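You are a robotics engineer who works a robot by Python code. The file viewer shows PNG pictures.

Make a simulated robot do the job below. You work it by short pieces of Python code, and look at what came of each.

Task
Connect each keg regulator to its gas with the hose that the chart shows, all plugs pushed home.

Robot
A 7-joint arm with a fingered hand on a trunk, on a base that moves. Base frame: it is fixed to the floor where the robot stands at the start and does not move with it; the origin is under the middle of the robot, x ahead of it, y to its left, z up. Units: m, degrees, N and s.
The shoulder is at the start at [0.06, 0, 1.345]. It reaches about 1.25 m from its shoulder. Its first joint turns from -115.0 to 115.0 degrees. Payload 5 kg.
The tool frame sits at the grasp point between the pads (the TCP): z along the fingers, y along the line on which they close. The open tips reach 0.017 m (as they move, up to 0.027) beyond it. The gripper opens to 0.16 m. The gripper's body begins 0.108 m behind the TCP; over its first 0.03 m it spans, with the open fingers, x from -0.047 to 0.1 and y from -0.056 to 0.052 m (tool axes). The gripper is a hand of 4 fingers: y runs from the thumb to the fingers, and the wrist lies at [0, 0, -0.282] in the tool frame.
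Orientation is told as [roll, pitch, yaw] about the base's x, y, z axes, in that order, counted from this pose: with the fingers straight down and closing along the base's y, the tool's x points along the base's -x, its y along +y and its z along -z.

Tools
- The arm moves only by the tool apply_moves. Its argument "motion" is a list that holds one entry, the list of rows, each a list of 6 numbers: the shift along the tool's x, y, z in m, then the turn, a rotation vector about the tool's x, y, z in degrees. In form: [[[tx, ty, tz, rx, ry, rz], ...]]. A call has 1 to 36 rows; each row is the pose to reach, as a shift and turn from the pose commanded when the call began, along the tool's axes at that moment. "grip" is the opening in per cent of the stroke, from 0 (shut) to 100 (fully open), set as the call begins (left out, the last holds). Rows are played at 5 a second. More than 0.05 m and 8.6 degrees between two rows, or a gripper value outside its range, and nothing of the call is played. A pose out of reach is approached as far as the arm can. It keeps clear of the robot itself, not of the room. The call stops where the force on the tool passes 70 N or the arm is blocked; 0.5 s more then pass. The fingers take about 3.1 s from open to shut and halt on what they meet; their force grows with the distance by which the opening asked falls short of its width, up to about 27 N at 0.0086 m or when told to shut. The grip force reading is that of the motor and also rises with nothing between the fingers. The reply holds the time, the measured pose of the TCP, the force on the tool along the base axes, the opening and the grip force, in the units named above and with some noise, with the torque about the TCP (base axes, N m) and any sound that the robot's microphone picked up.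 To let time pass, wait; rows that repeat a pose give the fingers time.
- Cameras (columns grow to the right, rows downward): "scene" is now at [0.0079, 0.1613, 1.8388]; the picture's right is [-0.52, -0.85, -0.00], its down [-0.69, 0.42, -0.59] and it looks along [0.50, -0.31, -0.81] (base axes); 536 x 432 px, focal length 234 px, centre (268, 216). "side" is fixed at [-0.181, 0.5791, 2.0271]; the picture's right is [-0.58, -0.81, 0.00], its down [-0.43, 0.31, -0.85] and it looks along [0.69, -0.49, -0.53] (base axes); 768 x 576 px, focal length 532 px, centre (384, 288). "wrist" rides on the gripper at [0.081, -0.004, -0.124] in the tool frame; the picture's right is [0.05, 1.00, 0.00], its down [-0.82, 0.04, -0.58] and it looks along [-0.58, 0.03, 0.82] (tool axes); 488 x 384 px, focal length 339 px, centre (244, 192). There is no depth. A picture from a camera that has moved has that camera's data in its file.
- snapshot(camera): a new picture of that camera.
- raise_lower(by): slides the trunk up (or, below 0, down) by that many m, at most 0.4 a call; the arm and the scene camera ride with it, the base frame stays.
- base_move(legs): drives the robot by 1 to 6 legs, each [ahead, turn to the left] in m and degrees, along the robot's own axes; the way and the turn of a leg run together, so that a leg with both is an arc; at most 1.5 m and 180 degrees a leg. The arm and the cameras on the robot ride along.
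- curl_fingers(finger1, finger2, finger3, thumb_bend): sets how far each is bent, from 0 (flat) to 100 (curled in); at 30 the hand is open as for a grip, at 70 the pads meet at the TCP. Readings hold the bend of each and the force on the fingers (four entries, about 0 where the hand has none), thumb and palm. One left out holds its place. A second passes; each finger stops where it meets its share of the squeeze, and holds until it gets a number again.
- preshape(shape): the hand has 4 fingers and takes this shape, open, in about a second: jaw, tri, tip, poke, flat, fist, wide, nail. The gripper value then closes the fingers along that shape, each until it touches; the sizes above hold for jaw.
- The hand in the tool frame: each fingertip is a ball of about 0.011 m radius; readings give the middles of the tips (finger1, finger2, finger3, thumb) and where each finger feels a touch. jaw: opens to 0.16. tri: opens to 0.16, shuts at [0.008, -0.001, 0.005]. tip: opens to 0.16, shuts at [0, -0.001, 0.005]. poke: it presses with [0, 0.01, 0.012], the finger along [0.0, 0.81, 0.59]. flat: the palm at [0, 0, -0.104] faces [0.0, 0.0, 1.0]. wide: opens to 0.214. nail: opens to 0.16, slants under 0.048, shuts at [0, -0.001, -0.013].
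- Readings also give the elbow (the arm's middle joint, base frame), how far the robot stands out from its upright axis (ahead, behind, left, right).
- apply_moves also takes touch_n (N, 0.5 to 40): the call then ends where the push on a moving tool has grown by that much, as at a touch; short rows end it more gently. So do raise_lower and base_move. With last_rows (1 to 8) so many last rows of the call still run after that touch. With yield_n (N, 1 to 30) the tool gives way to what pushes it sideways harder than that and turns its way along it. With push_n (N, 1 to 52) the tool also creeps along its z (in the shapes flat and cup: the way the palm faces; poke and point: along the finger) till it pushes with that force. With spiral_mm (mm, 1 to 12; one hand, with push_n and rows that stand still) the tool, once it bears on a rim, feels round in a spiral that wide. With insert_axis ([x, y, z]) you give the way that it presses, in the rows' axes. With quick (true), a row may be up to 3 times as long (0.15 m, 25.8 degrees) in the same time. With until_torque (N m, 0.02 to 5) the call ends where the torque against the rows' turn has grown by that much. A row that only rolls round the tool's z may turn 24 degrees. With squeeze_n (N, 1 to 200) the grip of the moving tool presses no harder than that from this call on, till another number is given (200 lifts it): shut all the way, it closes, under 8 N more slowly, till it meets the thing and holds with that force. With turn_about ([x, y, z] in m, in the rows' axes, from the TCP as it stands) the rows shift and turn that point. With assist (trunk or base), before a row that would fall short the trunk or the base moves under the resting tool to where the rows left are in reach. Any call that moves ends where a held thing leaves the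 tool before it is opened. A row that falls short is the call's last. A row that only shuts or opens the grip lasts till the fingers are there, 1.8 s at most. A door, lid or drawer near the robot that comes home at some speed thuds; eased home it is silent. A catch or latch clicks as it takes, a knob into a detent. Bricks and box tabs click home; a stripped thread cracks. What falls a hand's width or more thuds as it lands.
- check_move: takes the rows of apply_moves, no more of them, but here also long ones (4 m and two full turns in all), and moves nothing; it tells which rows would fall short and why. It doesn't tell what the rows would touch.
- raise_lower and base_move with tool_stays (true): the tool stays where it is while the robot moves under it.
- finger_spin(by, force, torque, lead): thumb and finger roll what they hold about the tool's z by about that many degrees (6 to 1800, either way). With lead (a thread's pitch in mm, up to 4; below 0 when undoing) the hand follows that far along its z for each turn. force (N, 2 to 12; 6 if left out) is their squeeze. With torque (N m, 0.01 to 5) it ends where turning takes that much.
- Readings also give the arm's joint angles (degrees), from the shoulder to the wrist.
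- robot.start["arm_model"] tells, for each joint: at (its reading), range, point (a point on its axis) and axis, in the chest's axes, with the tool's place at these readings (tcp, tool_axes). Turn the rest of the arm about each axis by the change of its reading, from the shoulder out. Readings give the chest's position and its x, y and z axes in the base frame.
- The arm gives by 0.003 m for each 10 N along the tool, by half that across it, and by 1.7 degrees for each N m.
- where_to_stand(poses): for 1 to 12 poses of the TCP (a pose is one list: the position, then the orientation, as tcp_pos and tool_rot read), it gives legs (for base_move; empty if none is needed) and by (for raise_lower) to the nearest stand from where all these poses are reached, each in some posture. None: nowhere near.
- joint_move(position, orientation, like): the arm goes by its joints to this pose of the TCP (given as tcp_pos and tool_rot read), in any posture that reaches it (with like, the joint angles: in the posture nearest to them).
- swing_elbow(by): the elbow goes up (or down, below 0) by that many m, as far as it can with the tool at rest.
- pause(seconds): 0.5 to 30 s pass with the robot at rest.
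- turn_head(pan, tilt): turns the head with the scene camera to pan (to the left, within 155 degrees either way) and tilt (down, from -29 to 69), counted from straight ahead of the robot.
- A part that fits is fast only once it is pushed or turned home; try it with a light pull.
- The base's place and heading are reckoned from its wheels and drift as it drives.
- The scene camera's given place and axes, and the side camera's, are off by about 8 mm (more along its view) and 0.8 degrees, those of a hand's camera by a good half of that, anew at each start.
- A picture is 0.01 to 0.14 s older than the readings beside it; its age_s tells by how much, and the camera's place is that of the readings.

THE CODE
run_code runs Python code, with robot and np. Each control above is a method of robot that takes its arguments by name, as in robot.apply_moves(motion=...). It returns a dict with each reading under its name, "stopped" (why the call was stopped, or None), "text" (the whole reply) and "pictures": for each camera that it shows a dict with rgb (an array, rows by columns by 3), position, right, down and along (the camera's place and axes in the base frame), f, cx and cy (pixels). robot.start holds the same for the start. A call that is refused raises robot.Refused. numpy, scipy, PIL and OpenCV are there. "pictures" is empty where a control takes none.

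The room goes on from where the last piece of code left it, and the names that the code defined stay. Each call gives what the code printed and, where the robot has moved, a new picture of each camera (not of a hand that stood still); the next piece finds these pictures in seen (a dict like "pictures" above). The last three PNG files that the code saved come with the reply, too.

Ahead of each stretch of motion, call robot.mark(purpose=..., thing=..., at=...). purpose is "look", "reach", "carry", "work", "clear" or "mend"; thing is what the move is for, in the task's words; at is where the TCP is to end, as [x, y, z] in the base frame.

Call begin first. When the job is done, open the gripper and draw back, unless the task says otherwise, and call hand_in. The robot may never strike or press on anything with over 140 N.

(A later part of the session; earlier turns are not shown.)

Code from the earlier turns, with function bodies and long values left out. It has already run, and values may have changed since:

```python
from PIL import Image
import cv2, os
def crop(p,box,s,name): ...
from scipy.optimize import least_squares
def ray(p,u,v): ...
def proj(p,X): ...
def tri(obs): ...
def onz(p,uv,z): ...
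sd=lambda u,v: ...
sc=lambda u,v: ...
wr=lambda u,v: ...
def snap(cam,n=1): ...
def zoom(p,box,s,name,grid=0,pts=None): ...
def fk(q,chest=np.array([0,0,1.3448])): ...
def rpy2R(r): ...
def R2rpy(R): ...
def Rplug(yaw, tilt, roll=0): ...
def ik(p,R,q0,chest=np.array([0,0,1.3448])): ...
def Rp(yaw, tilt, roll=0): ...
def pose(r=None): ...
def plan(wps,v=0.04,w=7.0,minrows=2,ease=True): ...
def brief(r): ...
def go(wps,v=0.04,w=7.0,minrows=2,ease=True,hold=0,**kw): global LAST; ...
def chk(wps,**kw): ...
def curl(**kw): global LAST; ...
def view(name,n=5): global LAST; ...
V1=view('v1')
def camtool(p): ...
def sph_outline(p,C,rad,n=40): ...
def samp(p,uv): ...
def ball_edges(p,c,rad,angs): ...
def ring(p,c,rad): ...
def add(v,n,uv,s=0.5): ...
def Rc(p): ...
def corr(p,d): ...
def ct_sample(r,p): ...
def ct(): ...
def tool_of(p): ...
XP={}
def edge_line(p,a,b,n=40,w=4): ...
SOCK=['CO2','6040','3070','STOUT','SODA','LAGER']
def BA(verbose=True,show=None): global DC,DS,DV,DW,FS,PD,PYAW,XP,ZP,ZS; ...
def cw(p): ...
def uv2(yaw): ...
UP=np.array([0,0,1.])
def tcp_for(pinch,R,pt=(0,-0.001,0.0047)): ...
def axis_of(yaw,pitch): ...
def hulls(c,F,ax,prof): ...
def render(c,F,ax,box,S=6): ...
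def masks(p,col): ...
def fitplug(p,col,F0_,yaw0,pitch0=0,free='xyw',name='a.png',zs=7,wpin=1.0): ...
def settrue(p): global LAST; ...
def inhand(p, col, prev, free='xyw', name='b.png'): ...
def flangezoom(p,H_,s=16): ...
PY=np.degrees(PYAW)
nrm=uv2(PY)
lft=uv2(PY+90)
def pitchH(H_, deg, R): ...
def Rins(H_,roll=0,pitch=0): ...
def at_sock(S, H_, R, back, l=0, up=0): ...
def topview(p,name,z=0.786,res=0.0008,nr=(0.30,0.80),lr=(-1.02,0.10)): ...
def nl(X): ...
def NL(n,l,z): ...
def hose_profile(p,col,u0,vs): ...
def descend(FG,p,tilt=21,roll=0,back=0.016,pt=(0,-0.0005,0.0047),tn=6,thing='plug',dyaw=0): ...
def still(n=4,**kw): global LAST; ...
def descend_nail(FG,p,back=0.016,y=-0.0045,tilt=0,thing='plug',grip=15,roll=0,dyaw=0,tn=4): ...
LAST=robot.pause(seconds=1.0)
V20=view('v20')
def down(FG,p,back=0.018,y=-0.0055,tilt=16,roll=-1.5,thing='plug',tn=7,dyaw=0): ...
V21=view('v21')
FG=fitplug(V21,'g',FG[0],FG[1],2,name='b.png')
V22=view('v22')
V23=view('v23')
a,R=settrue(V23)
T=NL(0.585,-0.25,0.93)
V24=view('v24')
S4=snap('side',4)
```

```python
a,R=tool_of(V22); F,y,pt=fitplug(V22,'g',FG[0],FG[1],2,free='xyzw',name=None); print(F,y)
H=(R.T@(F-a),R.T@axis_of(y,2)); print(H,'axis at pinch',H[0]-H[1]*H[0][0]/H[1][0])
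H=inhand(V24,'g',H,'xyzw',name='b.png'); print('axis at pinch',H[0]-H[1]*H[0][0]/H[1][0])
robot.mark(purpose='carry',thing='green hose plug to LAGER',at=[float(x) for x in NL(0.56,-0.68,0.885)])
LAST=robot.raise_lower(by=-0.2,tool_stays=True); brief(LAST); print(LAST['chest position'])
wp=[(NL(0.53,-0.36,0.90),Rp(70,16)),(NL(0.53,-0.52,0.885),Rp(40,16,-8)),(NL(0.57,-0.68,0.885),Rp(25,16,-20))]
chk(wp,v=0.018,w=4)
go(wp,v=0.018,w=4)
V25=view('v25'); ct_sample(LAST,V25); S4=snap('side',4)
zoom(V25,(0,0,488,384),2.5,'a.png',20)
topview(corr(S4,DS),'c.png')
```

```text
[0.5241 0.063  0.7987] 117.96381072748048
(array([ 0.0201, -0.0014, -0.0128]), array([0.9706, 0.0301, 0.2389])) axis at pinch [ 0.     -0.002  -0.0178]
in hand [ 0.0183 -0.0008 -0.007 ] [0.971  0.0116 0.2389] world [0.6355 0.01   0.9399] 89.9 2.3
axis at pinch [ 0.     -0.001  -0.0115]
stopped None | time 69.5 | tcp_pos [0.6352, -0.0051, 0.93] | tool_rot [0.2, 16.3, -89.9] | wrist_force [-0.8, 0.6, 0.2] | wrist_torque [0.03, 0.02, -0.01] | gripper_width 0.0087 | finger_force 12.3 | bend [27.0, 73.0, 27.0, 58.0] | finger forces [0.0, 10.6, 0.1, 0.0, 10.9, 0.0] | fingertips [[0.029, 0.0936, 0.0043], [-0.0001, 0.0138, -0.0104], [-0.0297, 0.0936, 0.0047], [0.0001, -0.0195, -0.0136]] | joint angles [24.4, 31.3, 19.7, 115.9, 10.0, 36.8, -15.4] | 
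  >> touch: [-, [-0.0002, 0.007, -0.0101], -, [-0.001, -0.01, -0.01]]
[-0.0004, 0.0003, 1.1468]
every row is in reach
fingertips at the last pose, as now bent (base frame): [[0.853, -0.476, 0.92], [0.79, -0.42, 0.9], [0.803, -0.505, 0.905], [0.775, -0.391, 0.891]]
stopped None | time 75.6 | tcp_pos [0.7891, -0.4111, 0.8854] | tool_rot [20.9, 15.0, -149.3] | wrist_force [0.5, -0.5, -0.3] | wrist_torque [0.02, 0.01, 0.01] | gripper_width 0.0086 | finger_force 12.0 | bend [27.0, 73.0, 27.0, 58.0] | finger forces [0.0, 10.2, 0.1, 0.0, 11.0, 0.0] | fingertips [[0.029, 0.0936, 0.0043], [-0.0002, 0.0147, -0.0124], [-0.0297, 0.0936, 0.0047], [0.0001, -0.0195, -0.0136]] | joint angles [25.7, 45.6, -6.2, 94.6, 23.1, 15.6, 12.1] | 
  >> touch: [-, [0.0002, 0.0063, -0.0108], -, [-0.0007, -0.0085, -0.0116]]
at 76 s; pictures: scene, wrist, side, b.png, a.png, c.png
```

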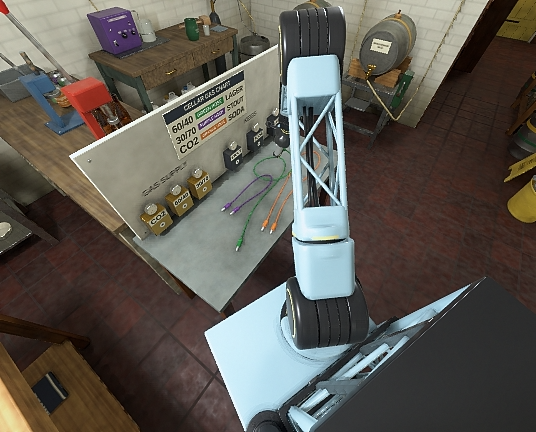

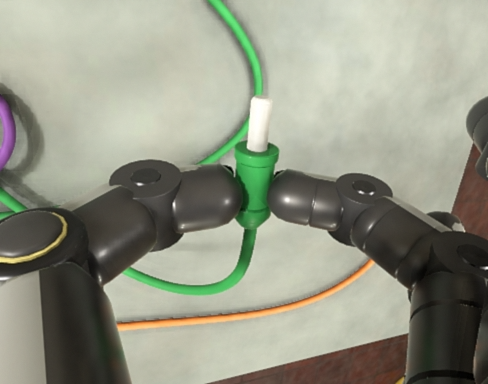

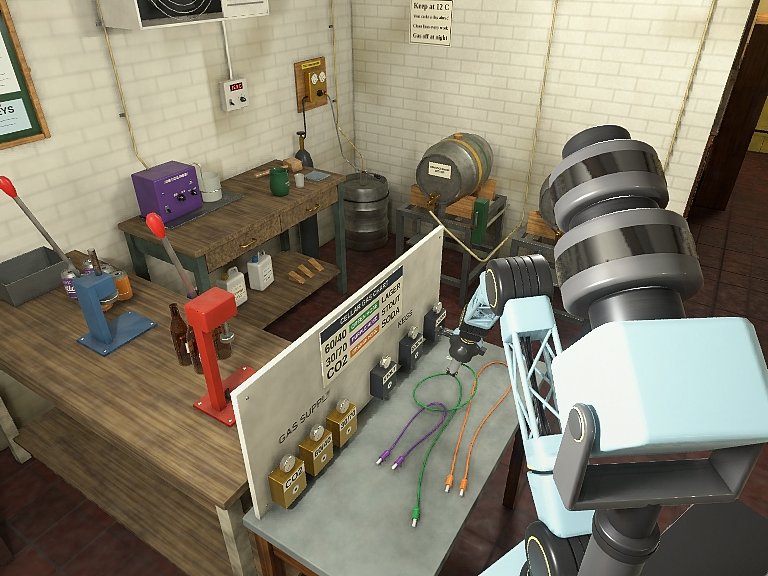

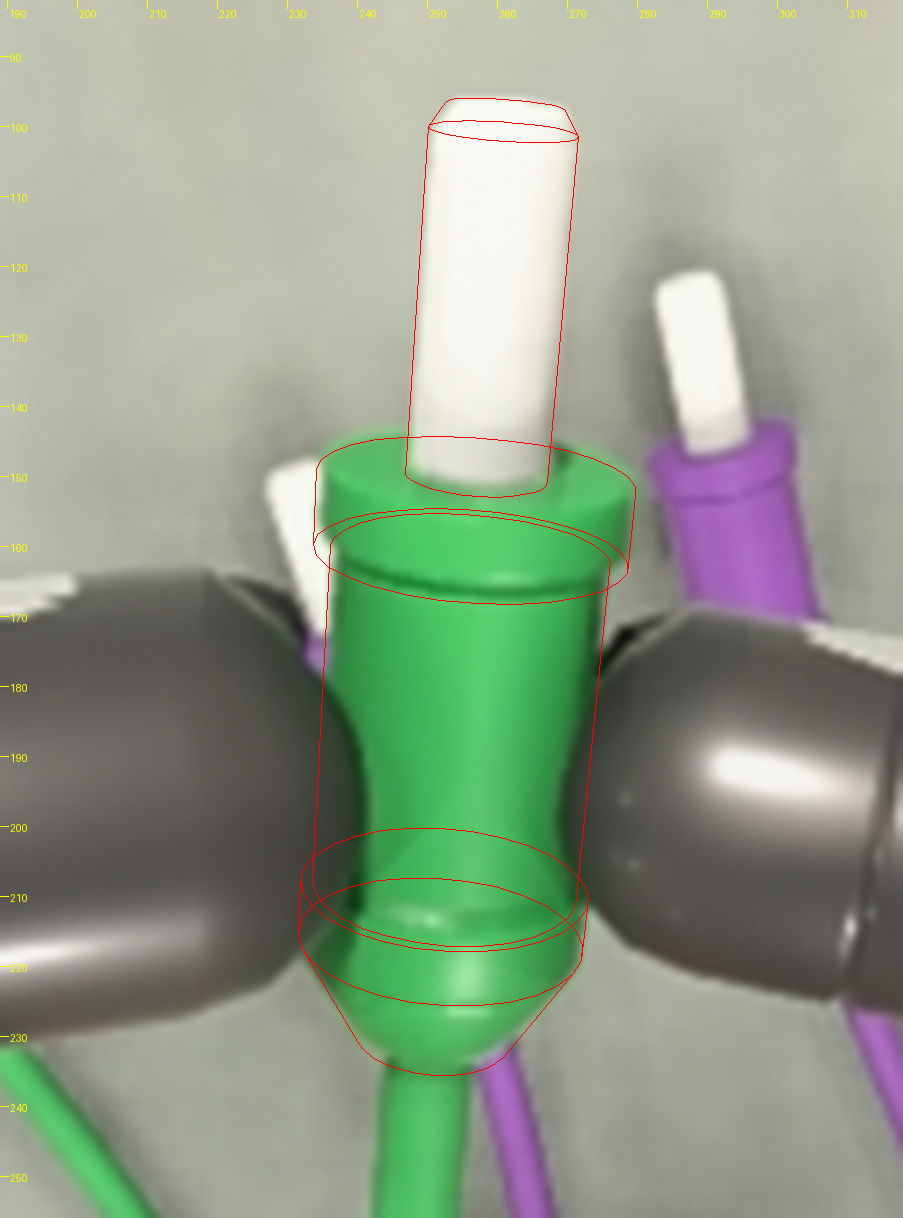

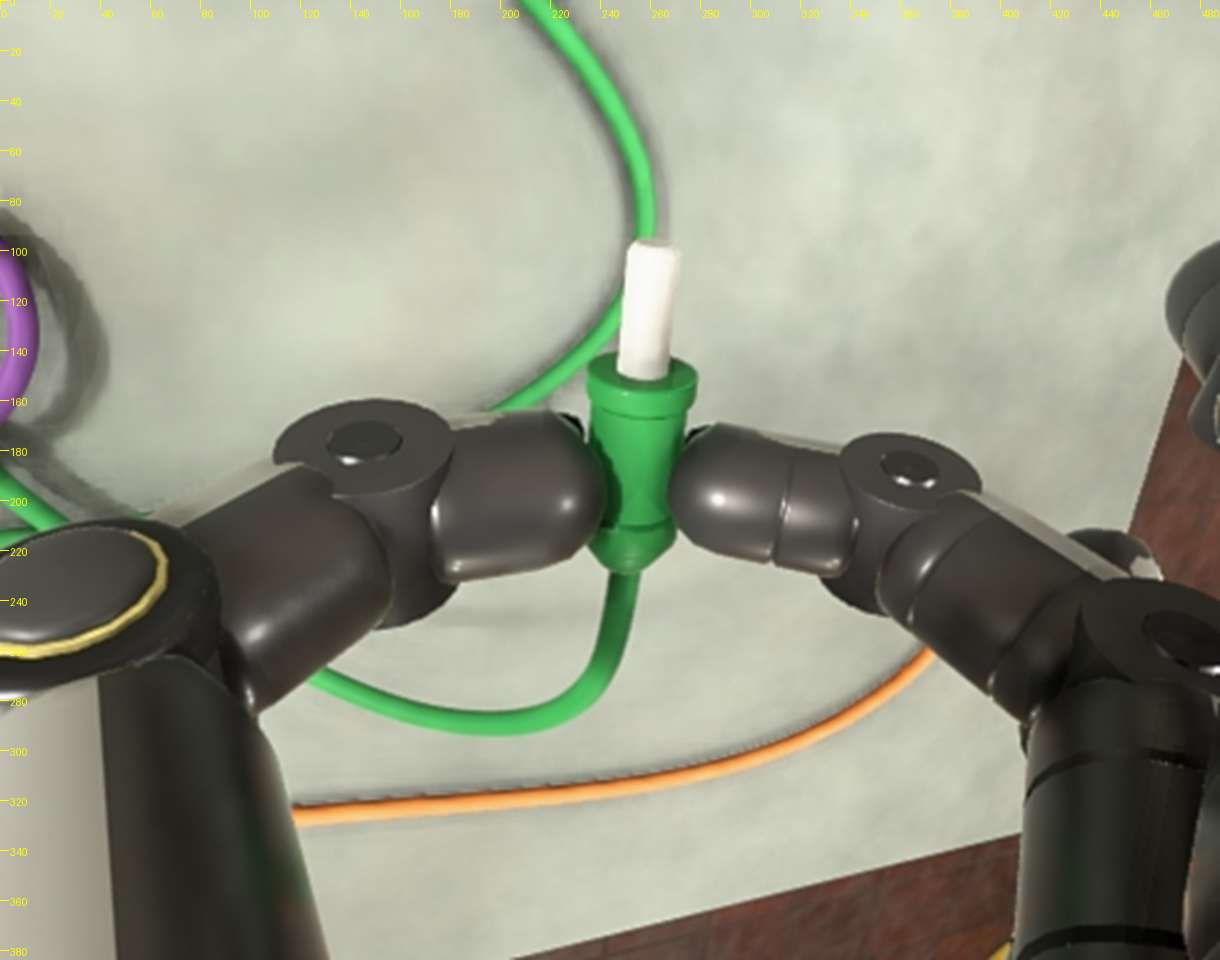

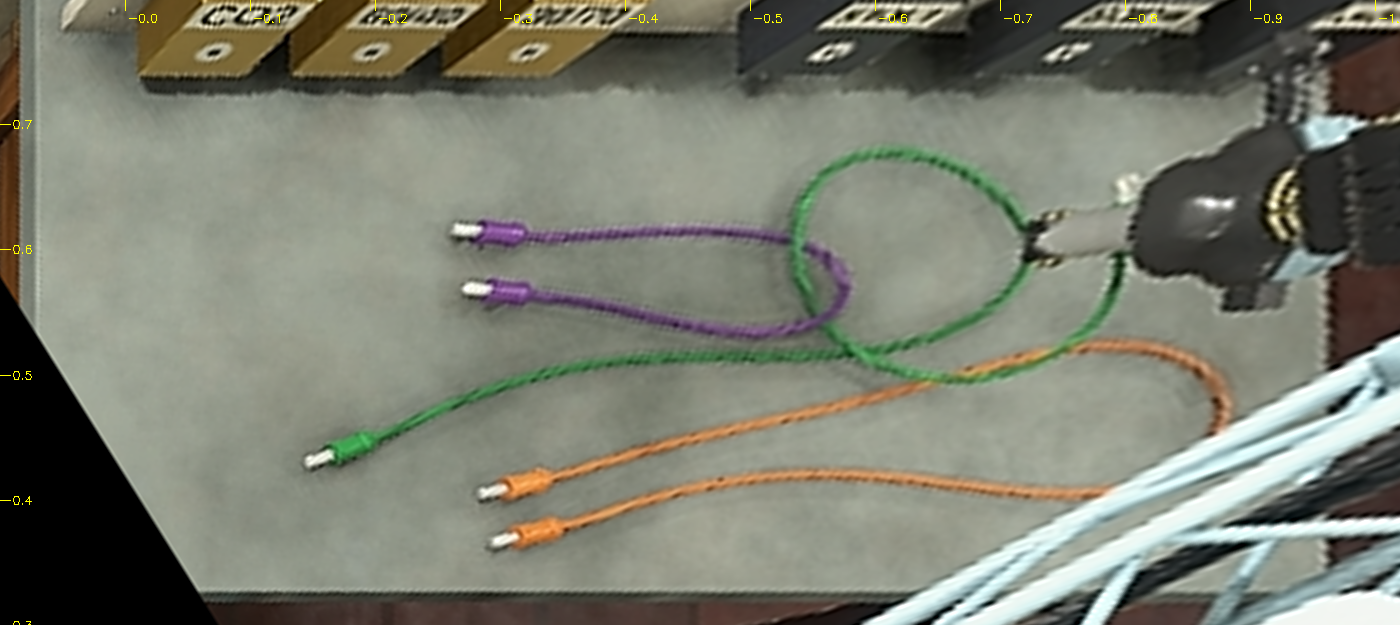

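```python
def curves(c,F,ax):
    # model points with image normals: list of (X, Xoff, kind)
    v=c['position']-F; m=np.cross(ax,v); m/=np.linalg.norm(m); e=np.cross(m,ax)  # e toward camera
    out=[]
    for s in np.arange(.004,.0185,.002):
        for sg in (-1,1): out.append((F+s*ax+sg*.004*m,sg*m,'pin'))
    for sg in (-1,1):
        for s in (-.0012,-.003): out.append((F+s*ax+sg*.009*m,sg*m,'sil'))
        for s in (-.0075,-.009): out.append((F+s*ax+sg*.008*m,sg*m,'sil'))
    for t in np.radians([-20,0,20]): out.append((F+PL*ax+.0031*(np.sin(t)*m-np.cos(t)*e),ax,'pin'))
    for t in np.radians([-55,-45,-37,37,45,55]): out.append((F+.009*(np.sin(t)*m-np.cos(t)*e),ax,'sil'))
    for t in np.radians([-50,-38,-26,26,38,50]): out.append((F+.009*(np.sin(t)*m+np.cos(t)*e),ax,'near'))
    for t in np.radians([-50,-35,-20,0,20,35,50]): out.append((F-FL*ax+.009*(np.sin(t)*m+np.cos(t)*e),ax,'dark'))
    return out
PL=0.0203; FL=0.0046
def edgefit(p,F,yaw,pitch,prior=None,sig=0.001,name='b.png',win=(3,2,1.5),zs=9,pp=None):
    c=cw(p); x=np.r_[F*1000,yaw,pitch]; lum=lambda uv:samp(p,uv)@np.array([.3,.59,.11])
    for w in win:
        C=curves(c,x[:3]/1000,axis_of(x[3],x[4])); obs=[]
        for X,N,k in C:
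            u=proj(c,X); n=proj(c,X+N*1e-4)-u; n/=np.linalg.norm(n); t=np.array([-n[1],n[0]])
            rr=np.arange(-w-1,w+1.01,0.1); g=np.mean([lum(u+rr[:,None]*n+j*t) for j in (-.7,0,.7)],0)
            d=(g[16:]-g[:-16]); r2=rr[8:-8]
            s={'pin':-d,'sil':np.abs(d),'near':np.abs(d),'dark':(g[16:]+g[:-16])/2-g[8:-8]}[k]
            i=np.argmax(s); ok=s[i]>(3 if k in('near','dark') else 6) and 0<i<len(s)-1
            top=s>s[i]*0.85; top&=np.abs(r2-r2[i])<1
            obs.append((u+r2[top].mean()*n,n,ok))
        def f(x):
            F_=x[:3]/1000; ax=axis_of(x[3],x[4]); C=curves(c,F_,ax)
            r=[(proj(c,X)-o)@n/0.35*ok for (X,N,k),(o,n,ok) in zip(C,obs)]
            if prior is not None:
                d=prior-F_; d-=ax*(d@ax); vv=c['position']-prior; vv/=np.linalg.norm(vv); r.append(d@vv/sig)
            if pp is not None: r.append((x[4]-pp[0])/pp[1])
            return np.array(r)
        s=least_squares(f,x,loss='soft_l1'); x=s.x
    sd_=np.sqrt(np.diag(np.linalg.pinv(s.jac.T@s.jac)))
    F_=x[:3]/1000; ax=axis_of(x[3],x[4])
    print('edgefit',F_,x[3:].round(1),'sd',sd_.round(2),'rms',np.sqrt(np.mean(s.fun**2)).round(2),'n',sum(o[2] for o in obs))
    if name:
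        u=proj(c,F_).astype(int); bx=(u[0]-45,max(u[1]-62,0),u[0]+45,u[1]+40)
        im=np.array(zoom(p,bx,zs,None,10))
        for (X,N,k),(o,n,ok) in zip(curves(c,F_,ax),obs):
            cv2.circle(im,tuple(np.round((proj(c,X)-bx[:2])*zs).astype(int)),3,(255,0,0),-1)
            if ok: cv2.circle(im,tuple(np.round((o-bx[:2])*zs).astype(int)),5,(0,0,255),1)
        Image.fromarray(im).save(name)
    return F_,x[3],x[4]
def inhand2(p,H_,zp=-0.0087,sig=0.0008,name='b.png',**kw):
    a,R=tool_of(p); F=a+R@H_[0]; ax=R@H_[1]
    F,y,pt=edgefit(p,F,np.degrees(np.arctan2(ax[1],ax[0])),np.degrees(np.arcsin(ax[2])),prior=None if zp is None else a+R@np.array([0,-0.0014,zp]),sig=sig,name=name,**kw)
    h=(R.T@(F-a),R.T@axis_of(y,pt)); print('  in hand',h[0],h[1],'tilt',np.degrees(np.arctan2(h[1][2],h[1][0])).round(1),'at pinch',h[0]-h[1]*h[0][0]/h[1][0],'tip',h[0]+PL*h[1]); return h
for nm,p in (('v22',V22),('v23',V23),('v24',V24),('v25',V25)):
    print(nm); inhand2(p,H,None,name=None); h=inhand2(p,H,name='b.png' if nm=='v25' else 'a.png' if nm=='v23' else None)
print('on table'); edgefit(V21,FG[0],FG[1],2,name=None); edgefit(V20,np.array([0.5204,0.0581,0.79]),119.8,2,name=None)
```

```text
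v22
edgefit [0.5254 0.063  0.7892] [117.5   0.4] sd [0.11 0.09 0.55 0.24 0.49] rms 1.27 n 42
  in hand [ 0.0169 -0.0007 -0.0039] [0.9632 0.0371 0.2664] tilt 15.5 at pinch [ 0.     -0.0013 -0.0086] tip [0.0364 0.0001 0.0015]
edgefit [0.5254 0.063  0.7893] [117.5   0.4] sd [0.09 0.08 0.45 0.24 0.46] rms 1.24 n 42
  in hand [ 0.0169 -0.0007 -0.0039] [0.963  0.037  0.2669] tilt 15.5 at pinch [ 0.     -0.0013 -0.0086] tip [0.0365 0.0001 0.0015]
v23
edgefit [0.5255 0.0606 0.8397] [118.   1.] sd [0.14 0.12 0.7  0.23 0.43] rms 1.51 n 43
  in hand [ 0.017  -0.0005 -0.0038] [0.9658 0.0261 0.258 ] tilt 15.0 at pinch [ 0.     -0.001  -0.0083] tip [0.0366 0.     0.0014]
edgefit [0.5254 0.0606 0.8397] [118.   1.] sd [0.11 0.09 0.52 0.23 0.4 ] rms 1.5 n 43
  in hand [ 0.017  -0.0005 -0.0039] [0.9655 0.0259 0.259 ] tilt 15.0 at pinch [ 0.     -0.001  -0.0085] tip [0.0366 0.     0.0014]
v24
edgefit [0.6357 0.0096 0.9365] [89.7  1.1] sd [0.06 0.17 0.69 0.21 0.48] rms 1.34 n 44
  in hand [ 0.017  -0.0006 -0.0039] [0.9657 0.0146 0.2592] tilt 15.0 at pinch [ 0.     -0.0008 -0.0085] tip [ 0.0366 -0.0003  0.0013]
edgefit [0.6357 0.0097 0.9366] [89.7  1.1] sd [0.05 0.13 0.52 0.21 0.44] rms 1.33 n 44
  in hand [ 0.017  -0.0006 -0.004 ] [0.9655 0.0146 0.26  ] tilt 15.1 at pinch [ 0.     -0.0008 -0.0086] tip [ 0.0366 -0.0003  0.0013]
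v25
edgefit [ 0.8012 -0.404   0.8886] [27.8  9.1] sd [0.08 0.48 1.05 0.33 0.5 ] rms 1.55 n 39
  in hand [ 0.0145 -0.0004  0.0014] [0.9934 0.011  0.1143] tilt 6.6 at pinch [ 0.     -0.0006 -0.0003] tip [ 0.0347 -0.0002  0.0037]
edgefit [ 0.8015 -0.4017  0.8933] [27.1  7.8] sd [0.06 0.39 0.8  0.28 0.4 ] rms 1.67 n 37
  in hand [ 0.0171 -0.0006 -0.0032] [0.9901 0.0131 0.1397] tilt 8.0 at pinch [ 0.     -0.0008 -0.0056] tip [ 0.0372 -0.0003 -0.0004]
on table
edgefit [0.5198 0.0587 0.7908] [118.4  -0.5] sd [0.13 0.13 0.71 0.28 0.54] rms 0.97 n 39
edgefit [0.52   0.0586 0.7877] [118.9   0.7] sd [0.1  0.13 0.87 0.28 0.55] rms 0.9 n 44
at 76 s; pictures: a.png, b.png
```

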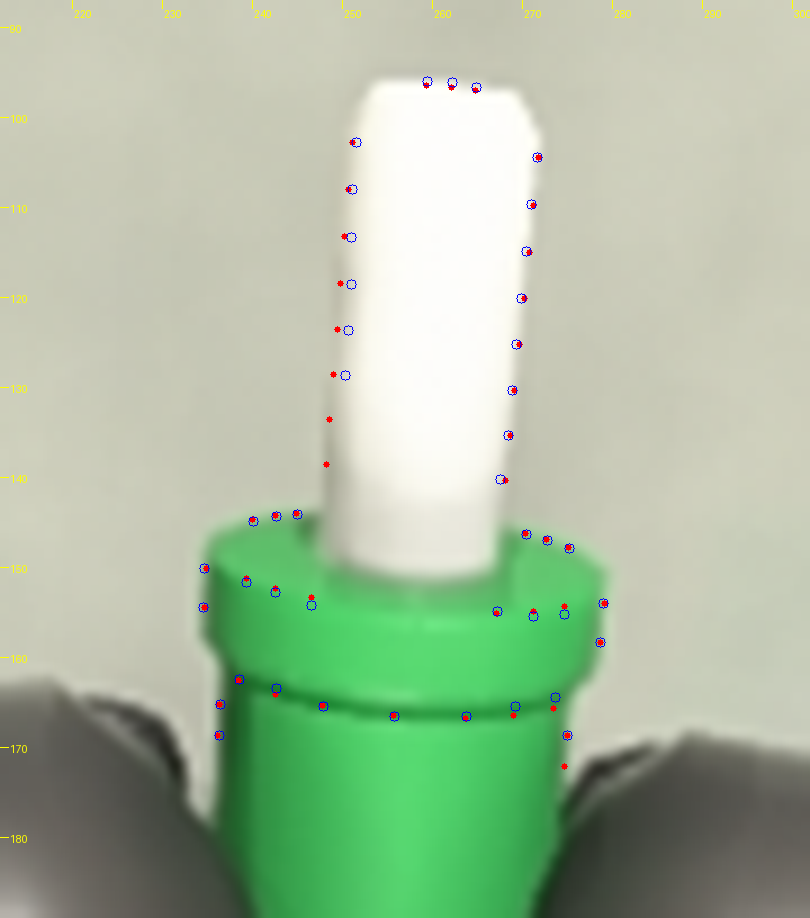

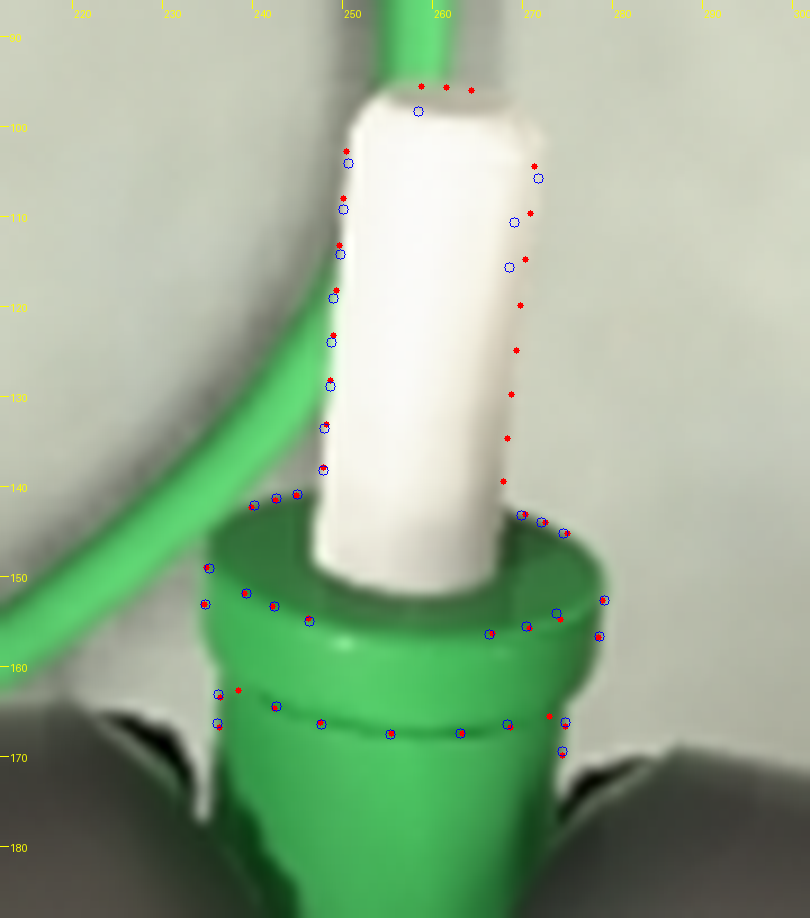

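```python
H=inhand2(V25,h,zp=-0.007,name=None)
def pinch_pose(S,back,l,up,tilt,roll,yaw=None):
    R=Rp(PY if yaw is None else yaw,tilt,roll); return (np.array(S)-nrm*back+lft*l+UP*up-R@np.array([0,-0.001,-0.008]),R)
settrue(V25)
w=pinch_pose(XP['LAGER'],0.08,0.08,0.025,32,-22)
robot.mark(purpose='carry',thing='green hose plug to LAGER',at=[float(x) for x in w[0]])
go([w],v=0.018,w=4)
V26=view('v26'); ct_sample(LAST,V26); H=inhand2(V26,H,zp=-0.007,sig=0.002,name='b.png')
zoom(V26,(0,0,488,384),2.5,'a.png',20)
```

```text
edgefit [ 0.8014 -0.4029  0.8908] [27.5  8.3] sd [0.09 0.58 1.23 0.31 0.5 ] rms 1.8 n 39
  in hand [ 0.0157 -0.0005 -0.0008] [0.9917 0.0106 0.1284] tilt 7.4 at pinch [ 0.     -0.0006 -0.0028] tip [ 0.0359 -0.0003  0.0018]
stopped None | time 78.7 | tcp_pos [0.905, -0.4797, 0.8616] | tool_rot [25.5, 29.3, -144.3] | wrist_force [-0.8, 0.1, -0.2] | wrist_torque [0.05, 0.01, -0.02] | gripper_width 0.0086 | finger_force 12.0 | bend [27.0, 73.0, 27.0, 58.0] | finger forces [0.0, 10.6, 0.0, 0.0, 11.3, 0.0] | fingertips [[0.029, 0.0936, 0.0043], [-0.0002, 0.0147, -0.0124], [-0.0297, 0.0936, 0.0047], [0.0001, -0.0195, -0.0136]] | joint angles [42.4, 59.3, 14.3, 75.2, 25.4, 13.8, -0.6] | 
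  >> touch: [-, [0.0002, 0.0073, -0.0094], -, [-0.0015, -0.0092, -0.0082]]
edgefit [ 0.915  -0.4718  0.8739] [30.1 23.1] sd [0.15 0.27 0.64 0.29 0.41] rms 0.73 n 40
  in hand [ 0.0174 -0.0003 -0.0034] [0.9902 0.0343 0.1357] tilt 7.8 at pinch [ 0.     -0.0009 -0.0057] tip [ 0.0375  0.0004 -0.0006]
at 79 s; pictures: scene, wrist, side, b.png, a.png
```

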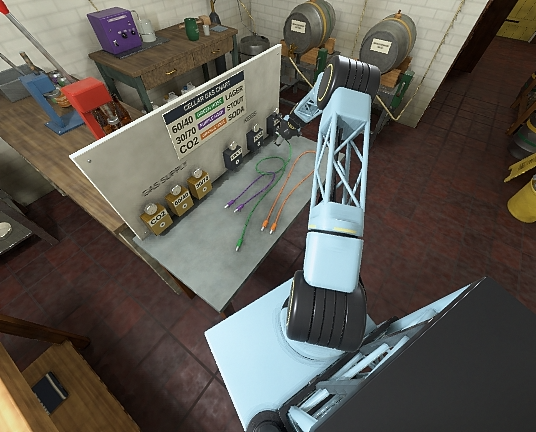

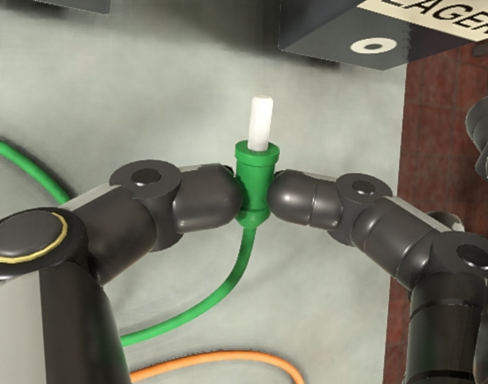

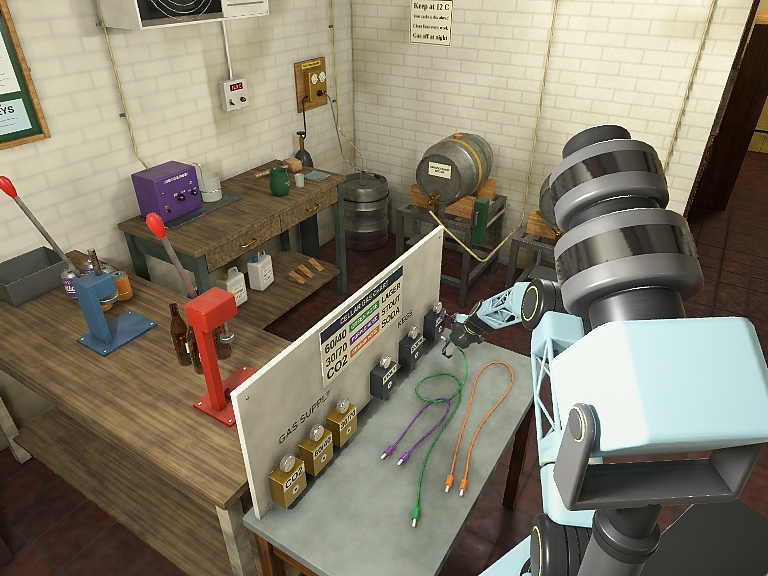

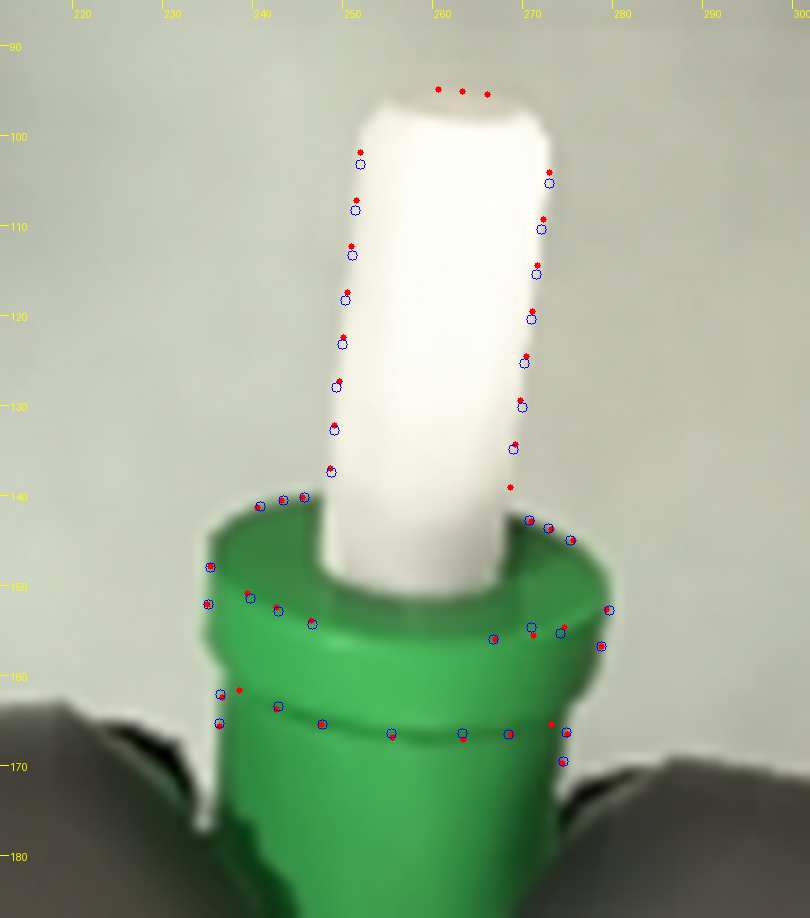

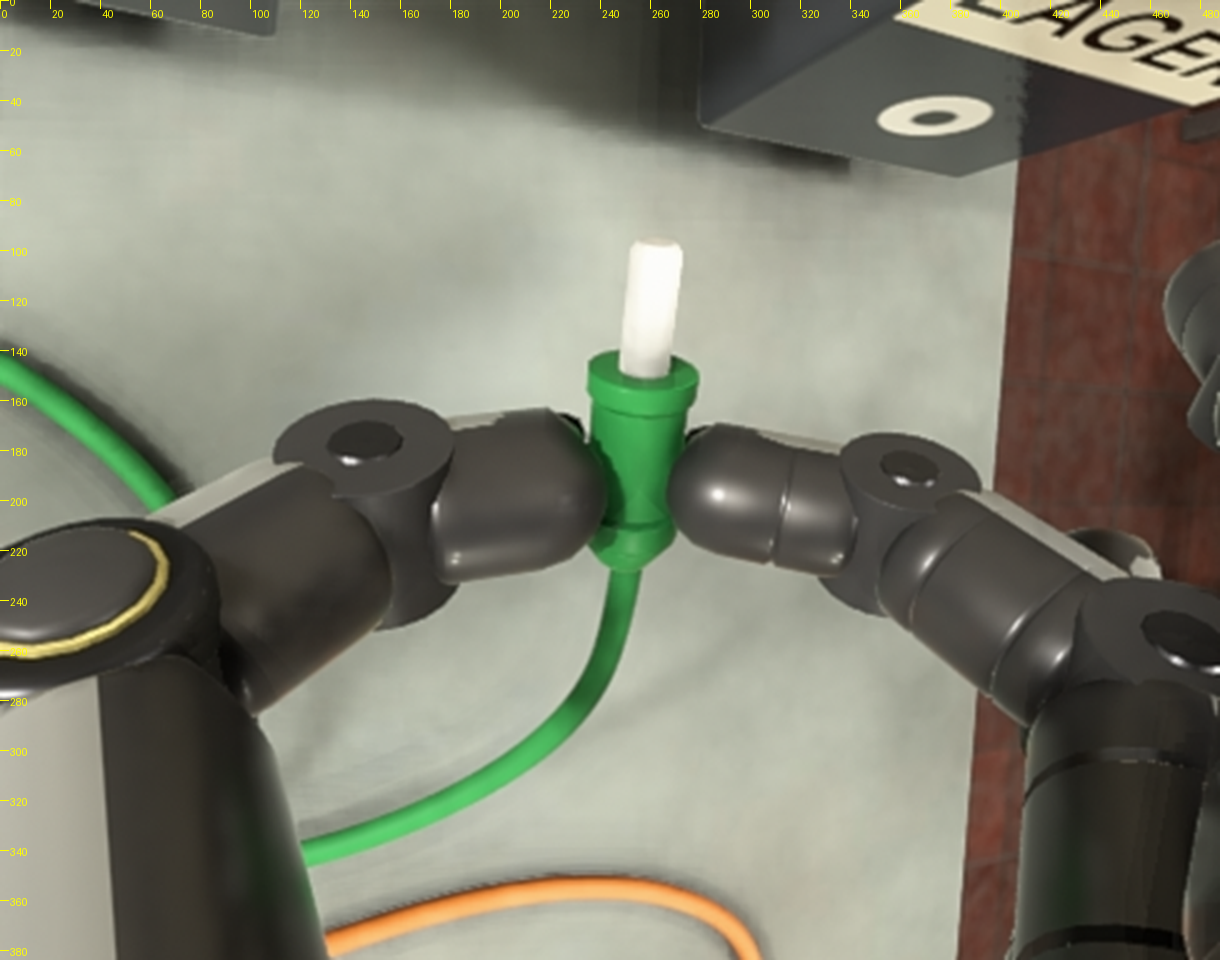

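```python
print(ring(V26,(374,46),28))
settrue(V26)
w=pinch_pose(XP['LAGER'],0.07,0.0,0.0,28,-30)
robot.mark(purpose='carry',thing='green hose plug to LAGER',at=[float(x) for x in w[0]])
go([w],v=0.014,w=3)
V27=view('v27'); ct_sample(LAST,V27); H=inhand2(V27,H,zp=-0.006,sig=0.002,name=None)
zoom(V27,(0,0,488,384),2.5,'a.png',20)
zoom(V26,(260,0,488,90),6,'b.png',10)
zoom(V27,(150,0,400,130),5.5,'c.png',10)
```

```text
((373.95578956604004, 46.39083480834961), array([15.0633, 46.1289]))
stopped None | time 81.2 | tcp_pos [0.9433, -0.5544, 0.8361] | tool_rot [33.1, 23.8, -142.3] | wrist_force [0.2, 0.3, -0.4] | wrist_torque [0.04, 0.03, -0.02] | gripper_width 0.0086 | finger_force 12.2 | bend [27.0, 73.0, 27.0, 58.0] | finger forces [0.0, 10.1, 0.1, 0.0, 10.9, 0.0] | fingertips [[0.029, 0.0936, 0.0043], [-0.0002, 0.0147, -0.0124], [-0.0297, 0.0936, 0.0047], [0.0001, -0.0195, -0.0136]] | joint angles [37.0, 66.9, 5.1, 61.1, 23.0, 14.5, 2.4] | 
  >> touch: [-, [0.0006, 0.0075, -0.0081], -, [-0.0031, -0.0104, -0.0064]]
edgefit [ 0.955  -0.5436  0.8445] [31.7 18.1] sd [0.18 0.48 0.77 0.34 0.43] rms 1.49 n 41
  in hand [ 0.0164 -0.0002 -0.0012] [0.9901 0.0311 0.1369] tilt 7.9 at pinch [ 0.     -0.0007 -0.0034] tip [0.0365 0.0004 0.0016]
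at 81 s; pictures: scene, wrist, side, a.png, b.png, c.png
```

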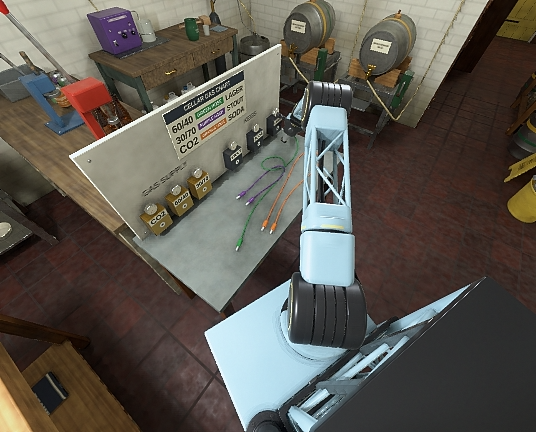

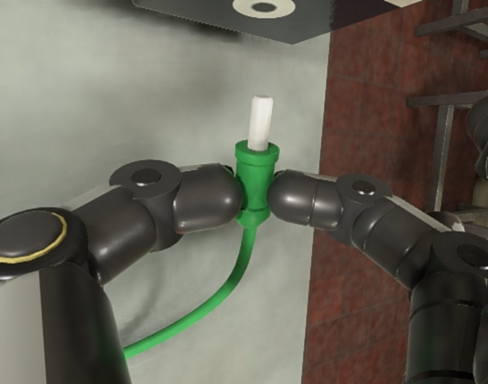

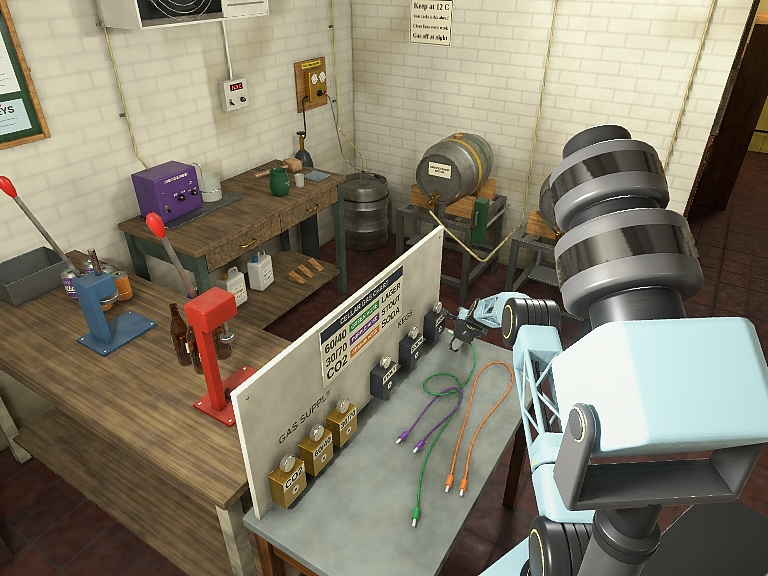

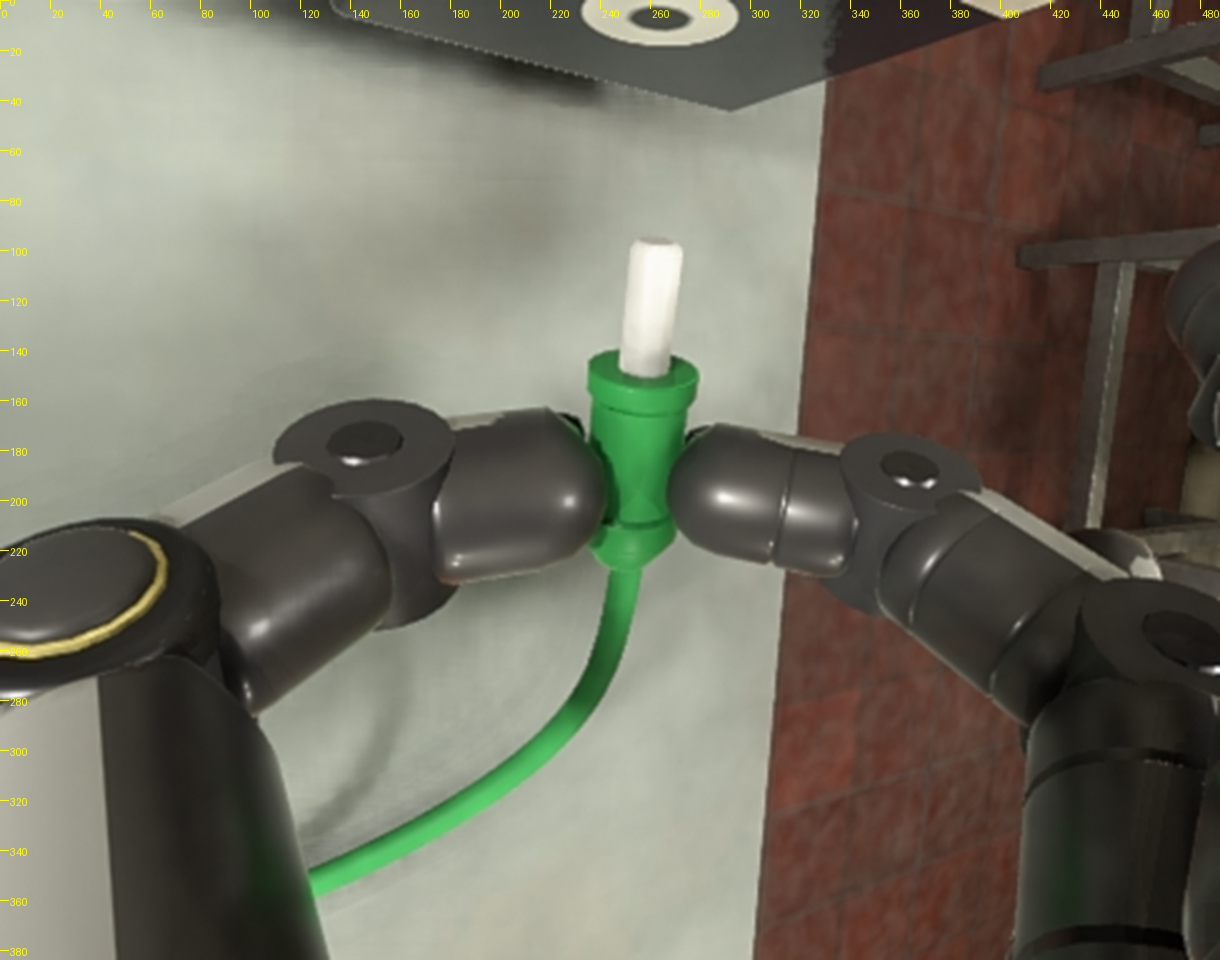

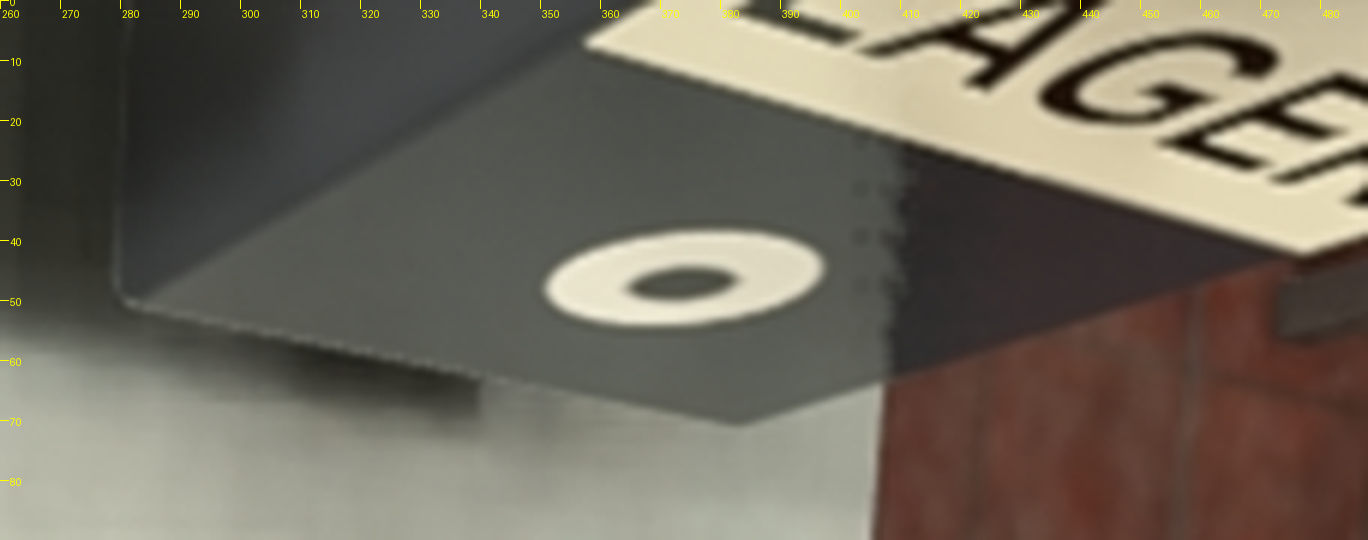

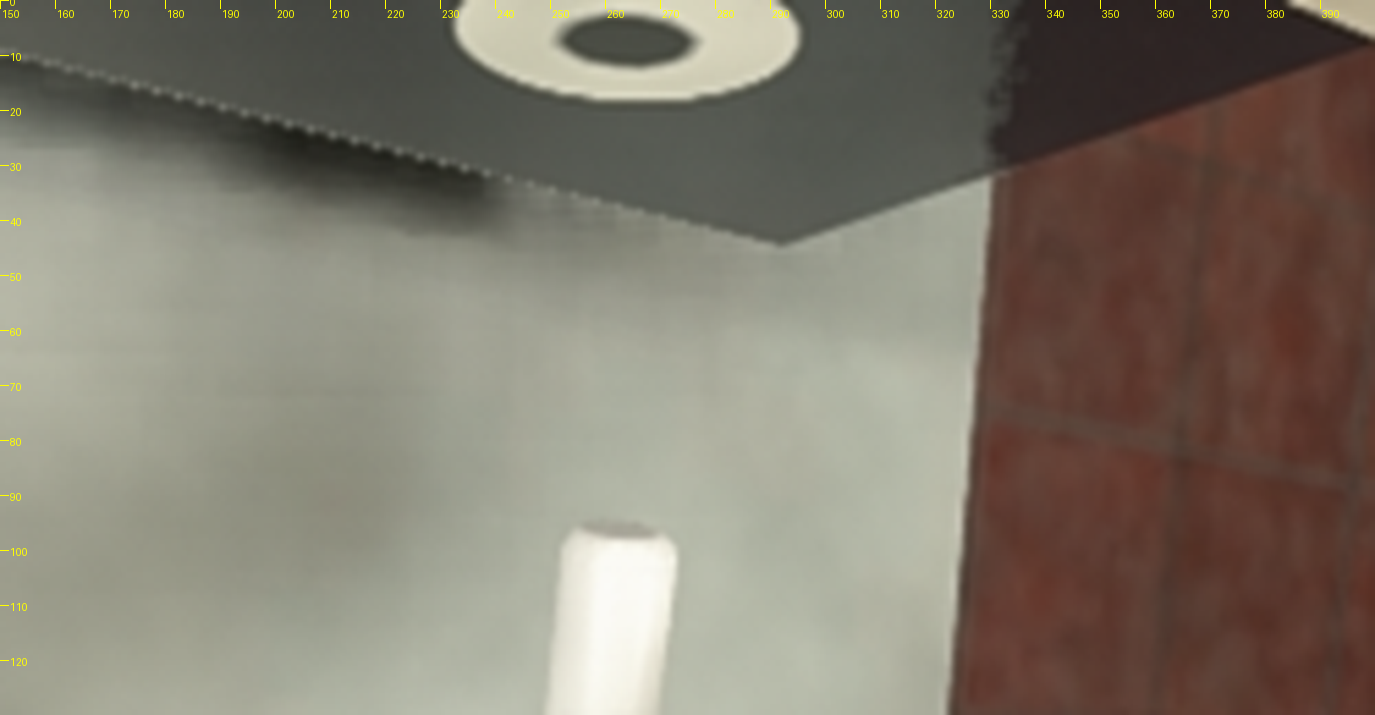

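```python
add('v26','LAGER',(373.6,47.1),.25); add('v27','LAGER',(264.0,7.5),.3)
add('v26','laBR',(383,70.7)); add('v27','laBR',(292,44.4))
print('stereo',*tri([(cw(V26),(373.6,47.1)),(cw(V27),(264.0,7.5))]))
print('corner',*tri([(cw(V26),(383,70.7)),(cw(V27),(292,44.4))]))
def ringfit(p,S,r=0.0122,name=None,rin=0.0048,free_r=False):
    c=cw(p); x=np.r_[np.array(S)*1000,r*1000]; th=np.radians(np.arange(0,360,10))
    pt=lambda x,rr,t:x[:3]/1000+rr*(np.cos(t)*lft+np.sin(t)*UP)
    for w in (5,2.5,1.5):
        obs=[]
        for t in th:
            u=proj(c,pt(x,x[3]/1000,t)); tt=proj(c,pt(x,x[3]/1000,t+0.01))-u; tt/=np.linalg.norm(tt); n=np.array([-tt[1],tt[0]])
            if n@(u-proj(c,x[:3]/1000))<0: n=-n
            if not(2<u[0]<486 and 2<u[1]<382): continue
            rr=np.arange(-w-1,w+1.01,0.1); g=samp(p,u+rr[:,None]*n)@np.array([.1,.3,.6]); s=g[:-16]-g[16:]; r2=rr[8:-8]; i=np.argmax(s)
            top=(s>s[i]*.85)&(np.abs(r2-r2[i])<1)
            if s[i]>35: obs.append((t,u+r2[top].mean()*n,n))
        f=lambda x:np.r_[[(proj(c,pt(x,x[3]/1000,t))-o)@n/0.3 for t,o,n in obs],(x[3]-r*1000)/0.001]
        s=least_squares(f,x,loss='soft_l1'); x=s.x
    print('ring',x[:3]/1000,'n',len(obs),'rms',np.sqrt(np.mean(s.fun**2)).round(2)); return x[:3]/1000
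Sx=tri([(cw(V26),(373.6,47.1)),(cw(V27),(264.0,7.5))])[0]
for rr in (0.012,0.0125):
    for p in (V26,V27): ringfit(p,Sx,rr)
    ringfit(V1,XP['3070'],rr); ringfit(V1,XP['STOUT'],rr)
BA(show=SOCK+['laBR'])
```

```text
stereo [ 0.9969 -0.5175  0.8555] [array([ 0.1, -0.4]), array([-0.1,  0.6])]
corner [ 1.0111 -0.5508  0.8263] [array([ 0.1, -0.6]), array([-0.1,  0.8])]
ring [ 1.0028 -0.5227  0.8478] n 36 rms 0.44
ring [ 1.0038 -0.5216  0.8457] n 23 rms 0.28
ring [0.7674 0.0178 0.8517] n 36 rms 0.27
ring [ 0.8467 -0.1873  0.857 ] n 36 rms 0.31
ring [ 1.0077 -0.527   0.8415] n 36 rms 0.46
ring [ 1.007  -0.5236  0.8409] n 23 rms 0.3
ring [0.7825 0.0208 0.839 ] n 36 rms 0.27
ring [ 0.8647 -0.1928  0.8448] n 36 rms 0.34
cost 24.67299856360323 DW [-0.0049 -0.0017 -0.0023 -0.0168 -0.0051 -0.0035] [0.0004 0.0005 0.0012 0.0023 0.0017 0.0017]
FS,ZP,ZS,yaw,PD [0.0031 0.7917 0.8454 0.3965 0.7237] [0.0027 0.0013 0.0017 0.0021 0.0018] 22.715064015387053
v0 [-0.0685  0.0159 -0.0573 -0.4945  0.4736 -0.2816]
v1 [ 0.3315  0.1958  0.382  -0.4512  0.1573  0.9232]
v2 [ 0.1269 -0.1064  0.0655  0.4386  0.4542  0.044 ]
v3 [-0.4213  0.135  -0.3023 -0.0136 -0.8513 -0.4821]
v26 [-0.6909 -0.2773  0.1022  0.2526 -0.6952 -0.3773]
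v27 [ 0.9077  0.3024  0.1161 -0.2684  0.5149  0.2847]
3070 [0.7763 0.0197 0.8453] [0.0013 0.0007 0.0017]
6040 [0.7297 0.1312 0.8454] [0.0018 0.002  0.0018]
CO2 [0.6835 0.2414 0.8454] [0.0019 0.002  0.0018]
LAGER [ 1.0033 -0.5225  0.8455] [0.0012 0.0011 0.0017]
SODA [ 0.9341 -0.3572  0.8454] [0.0012 0.001  0.0018]
STOUT [ 0.8649 -0.1919  0.8455] [0.0012 0.0008 0.0017]
laBR [ 1.0194 -0.5592  0.8128] [0.0026 0.0026 0.0039]
at 81 s; pictures: none, as the robot has not moved
```

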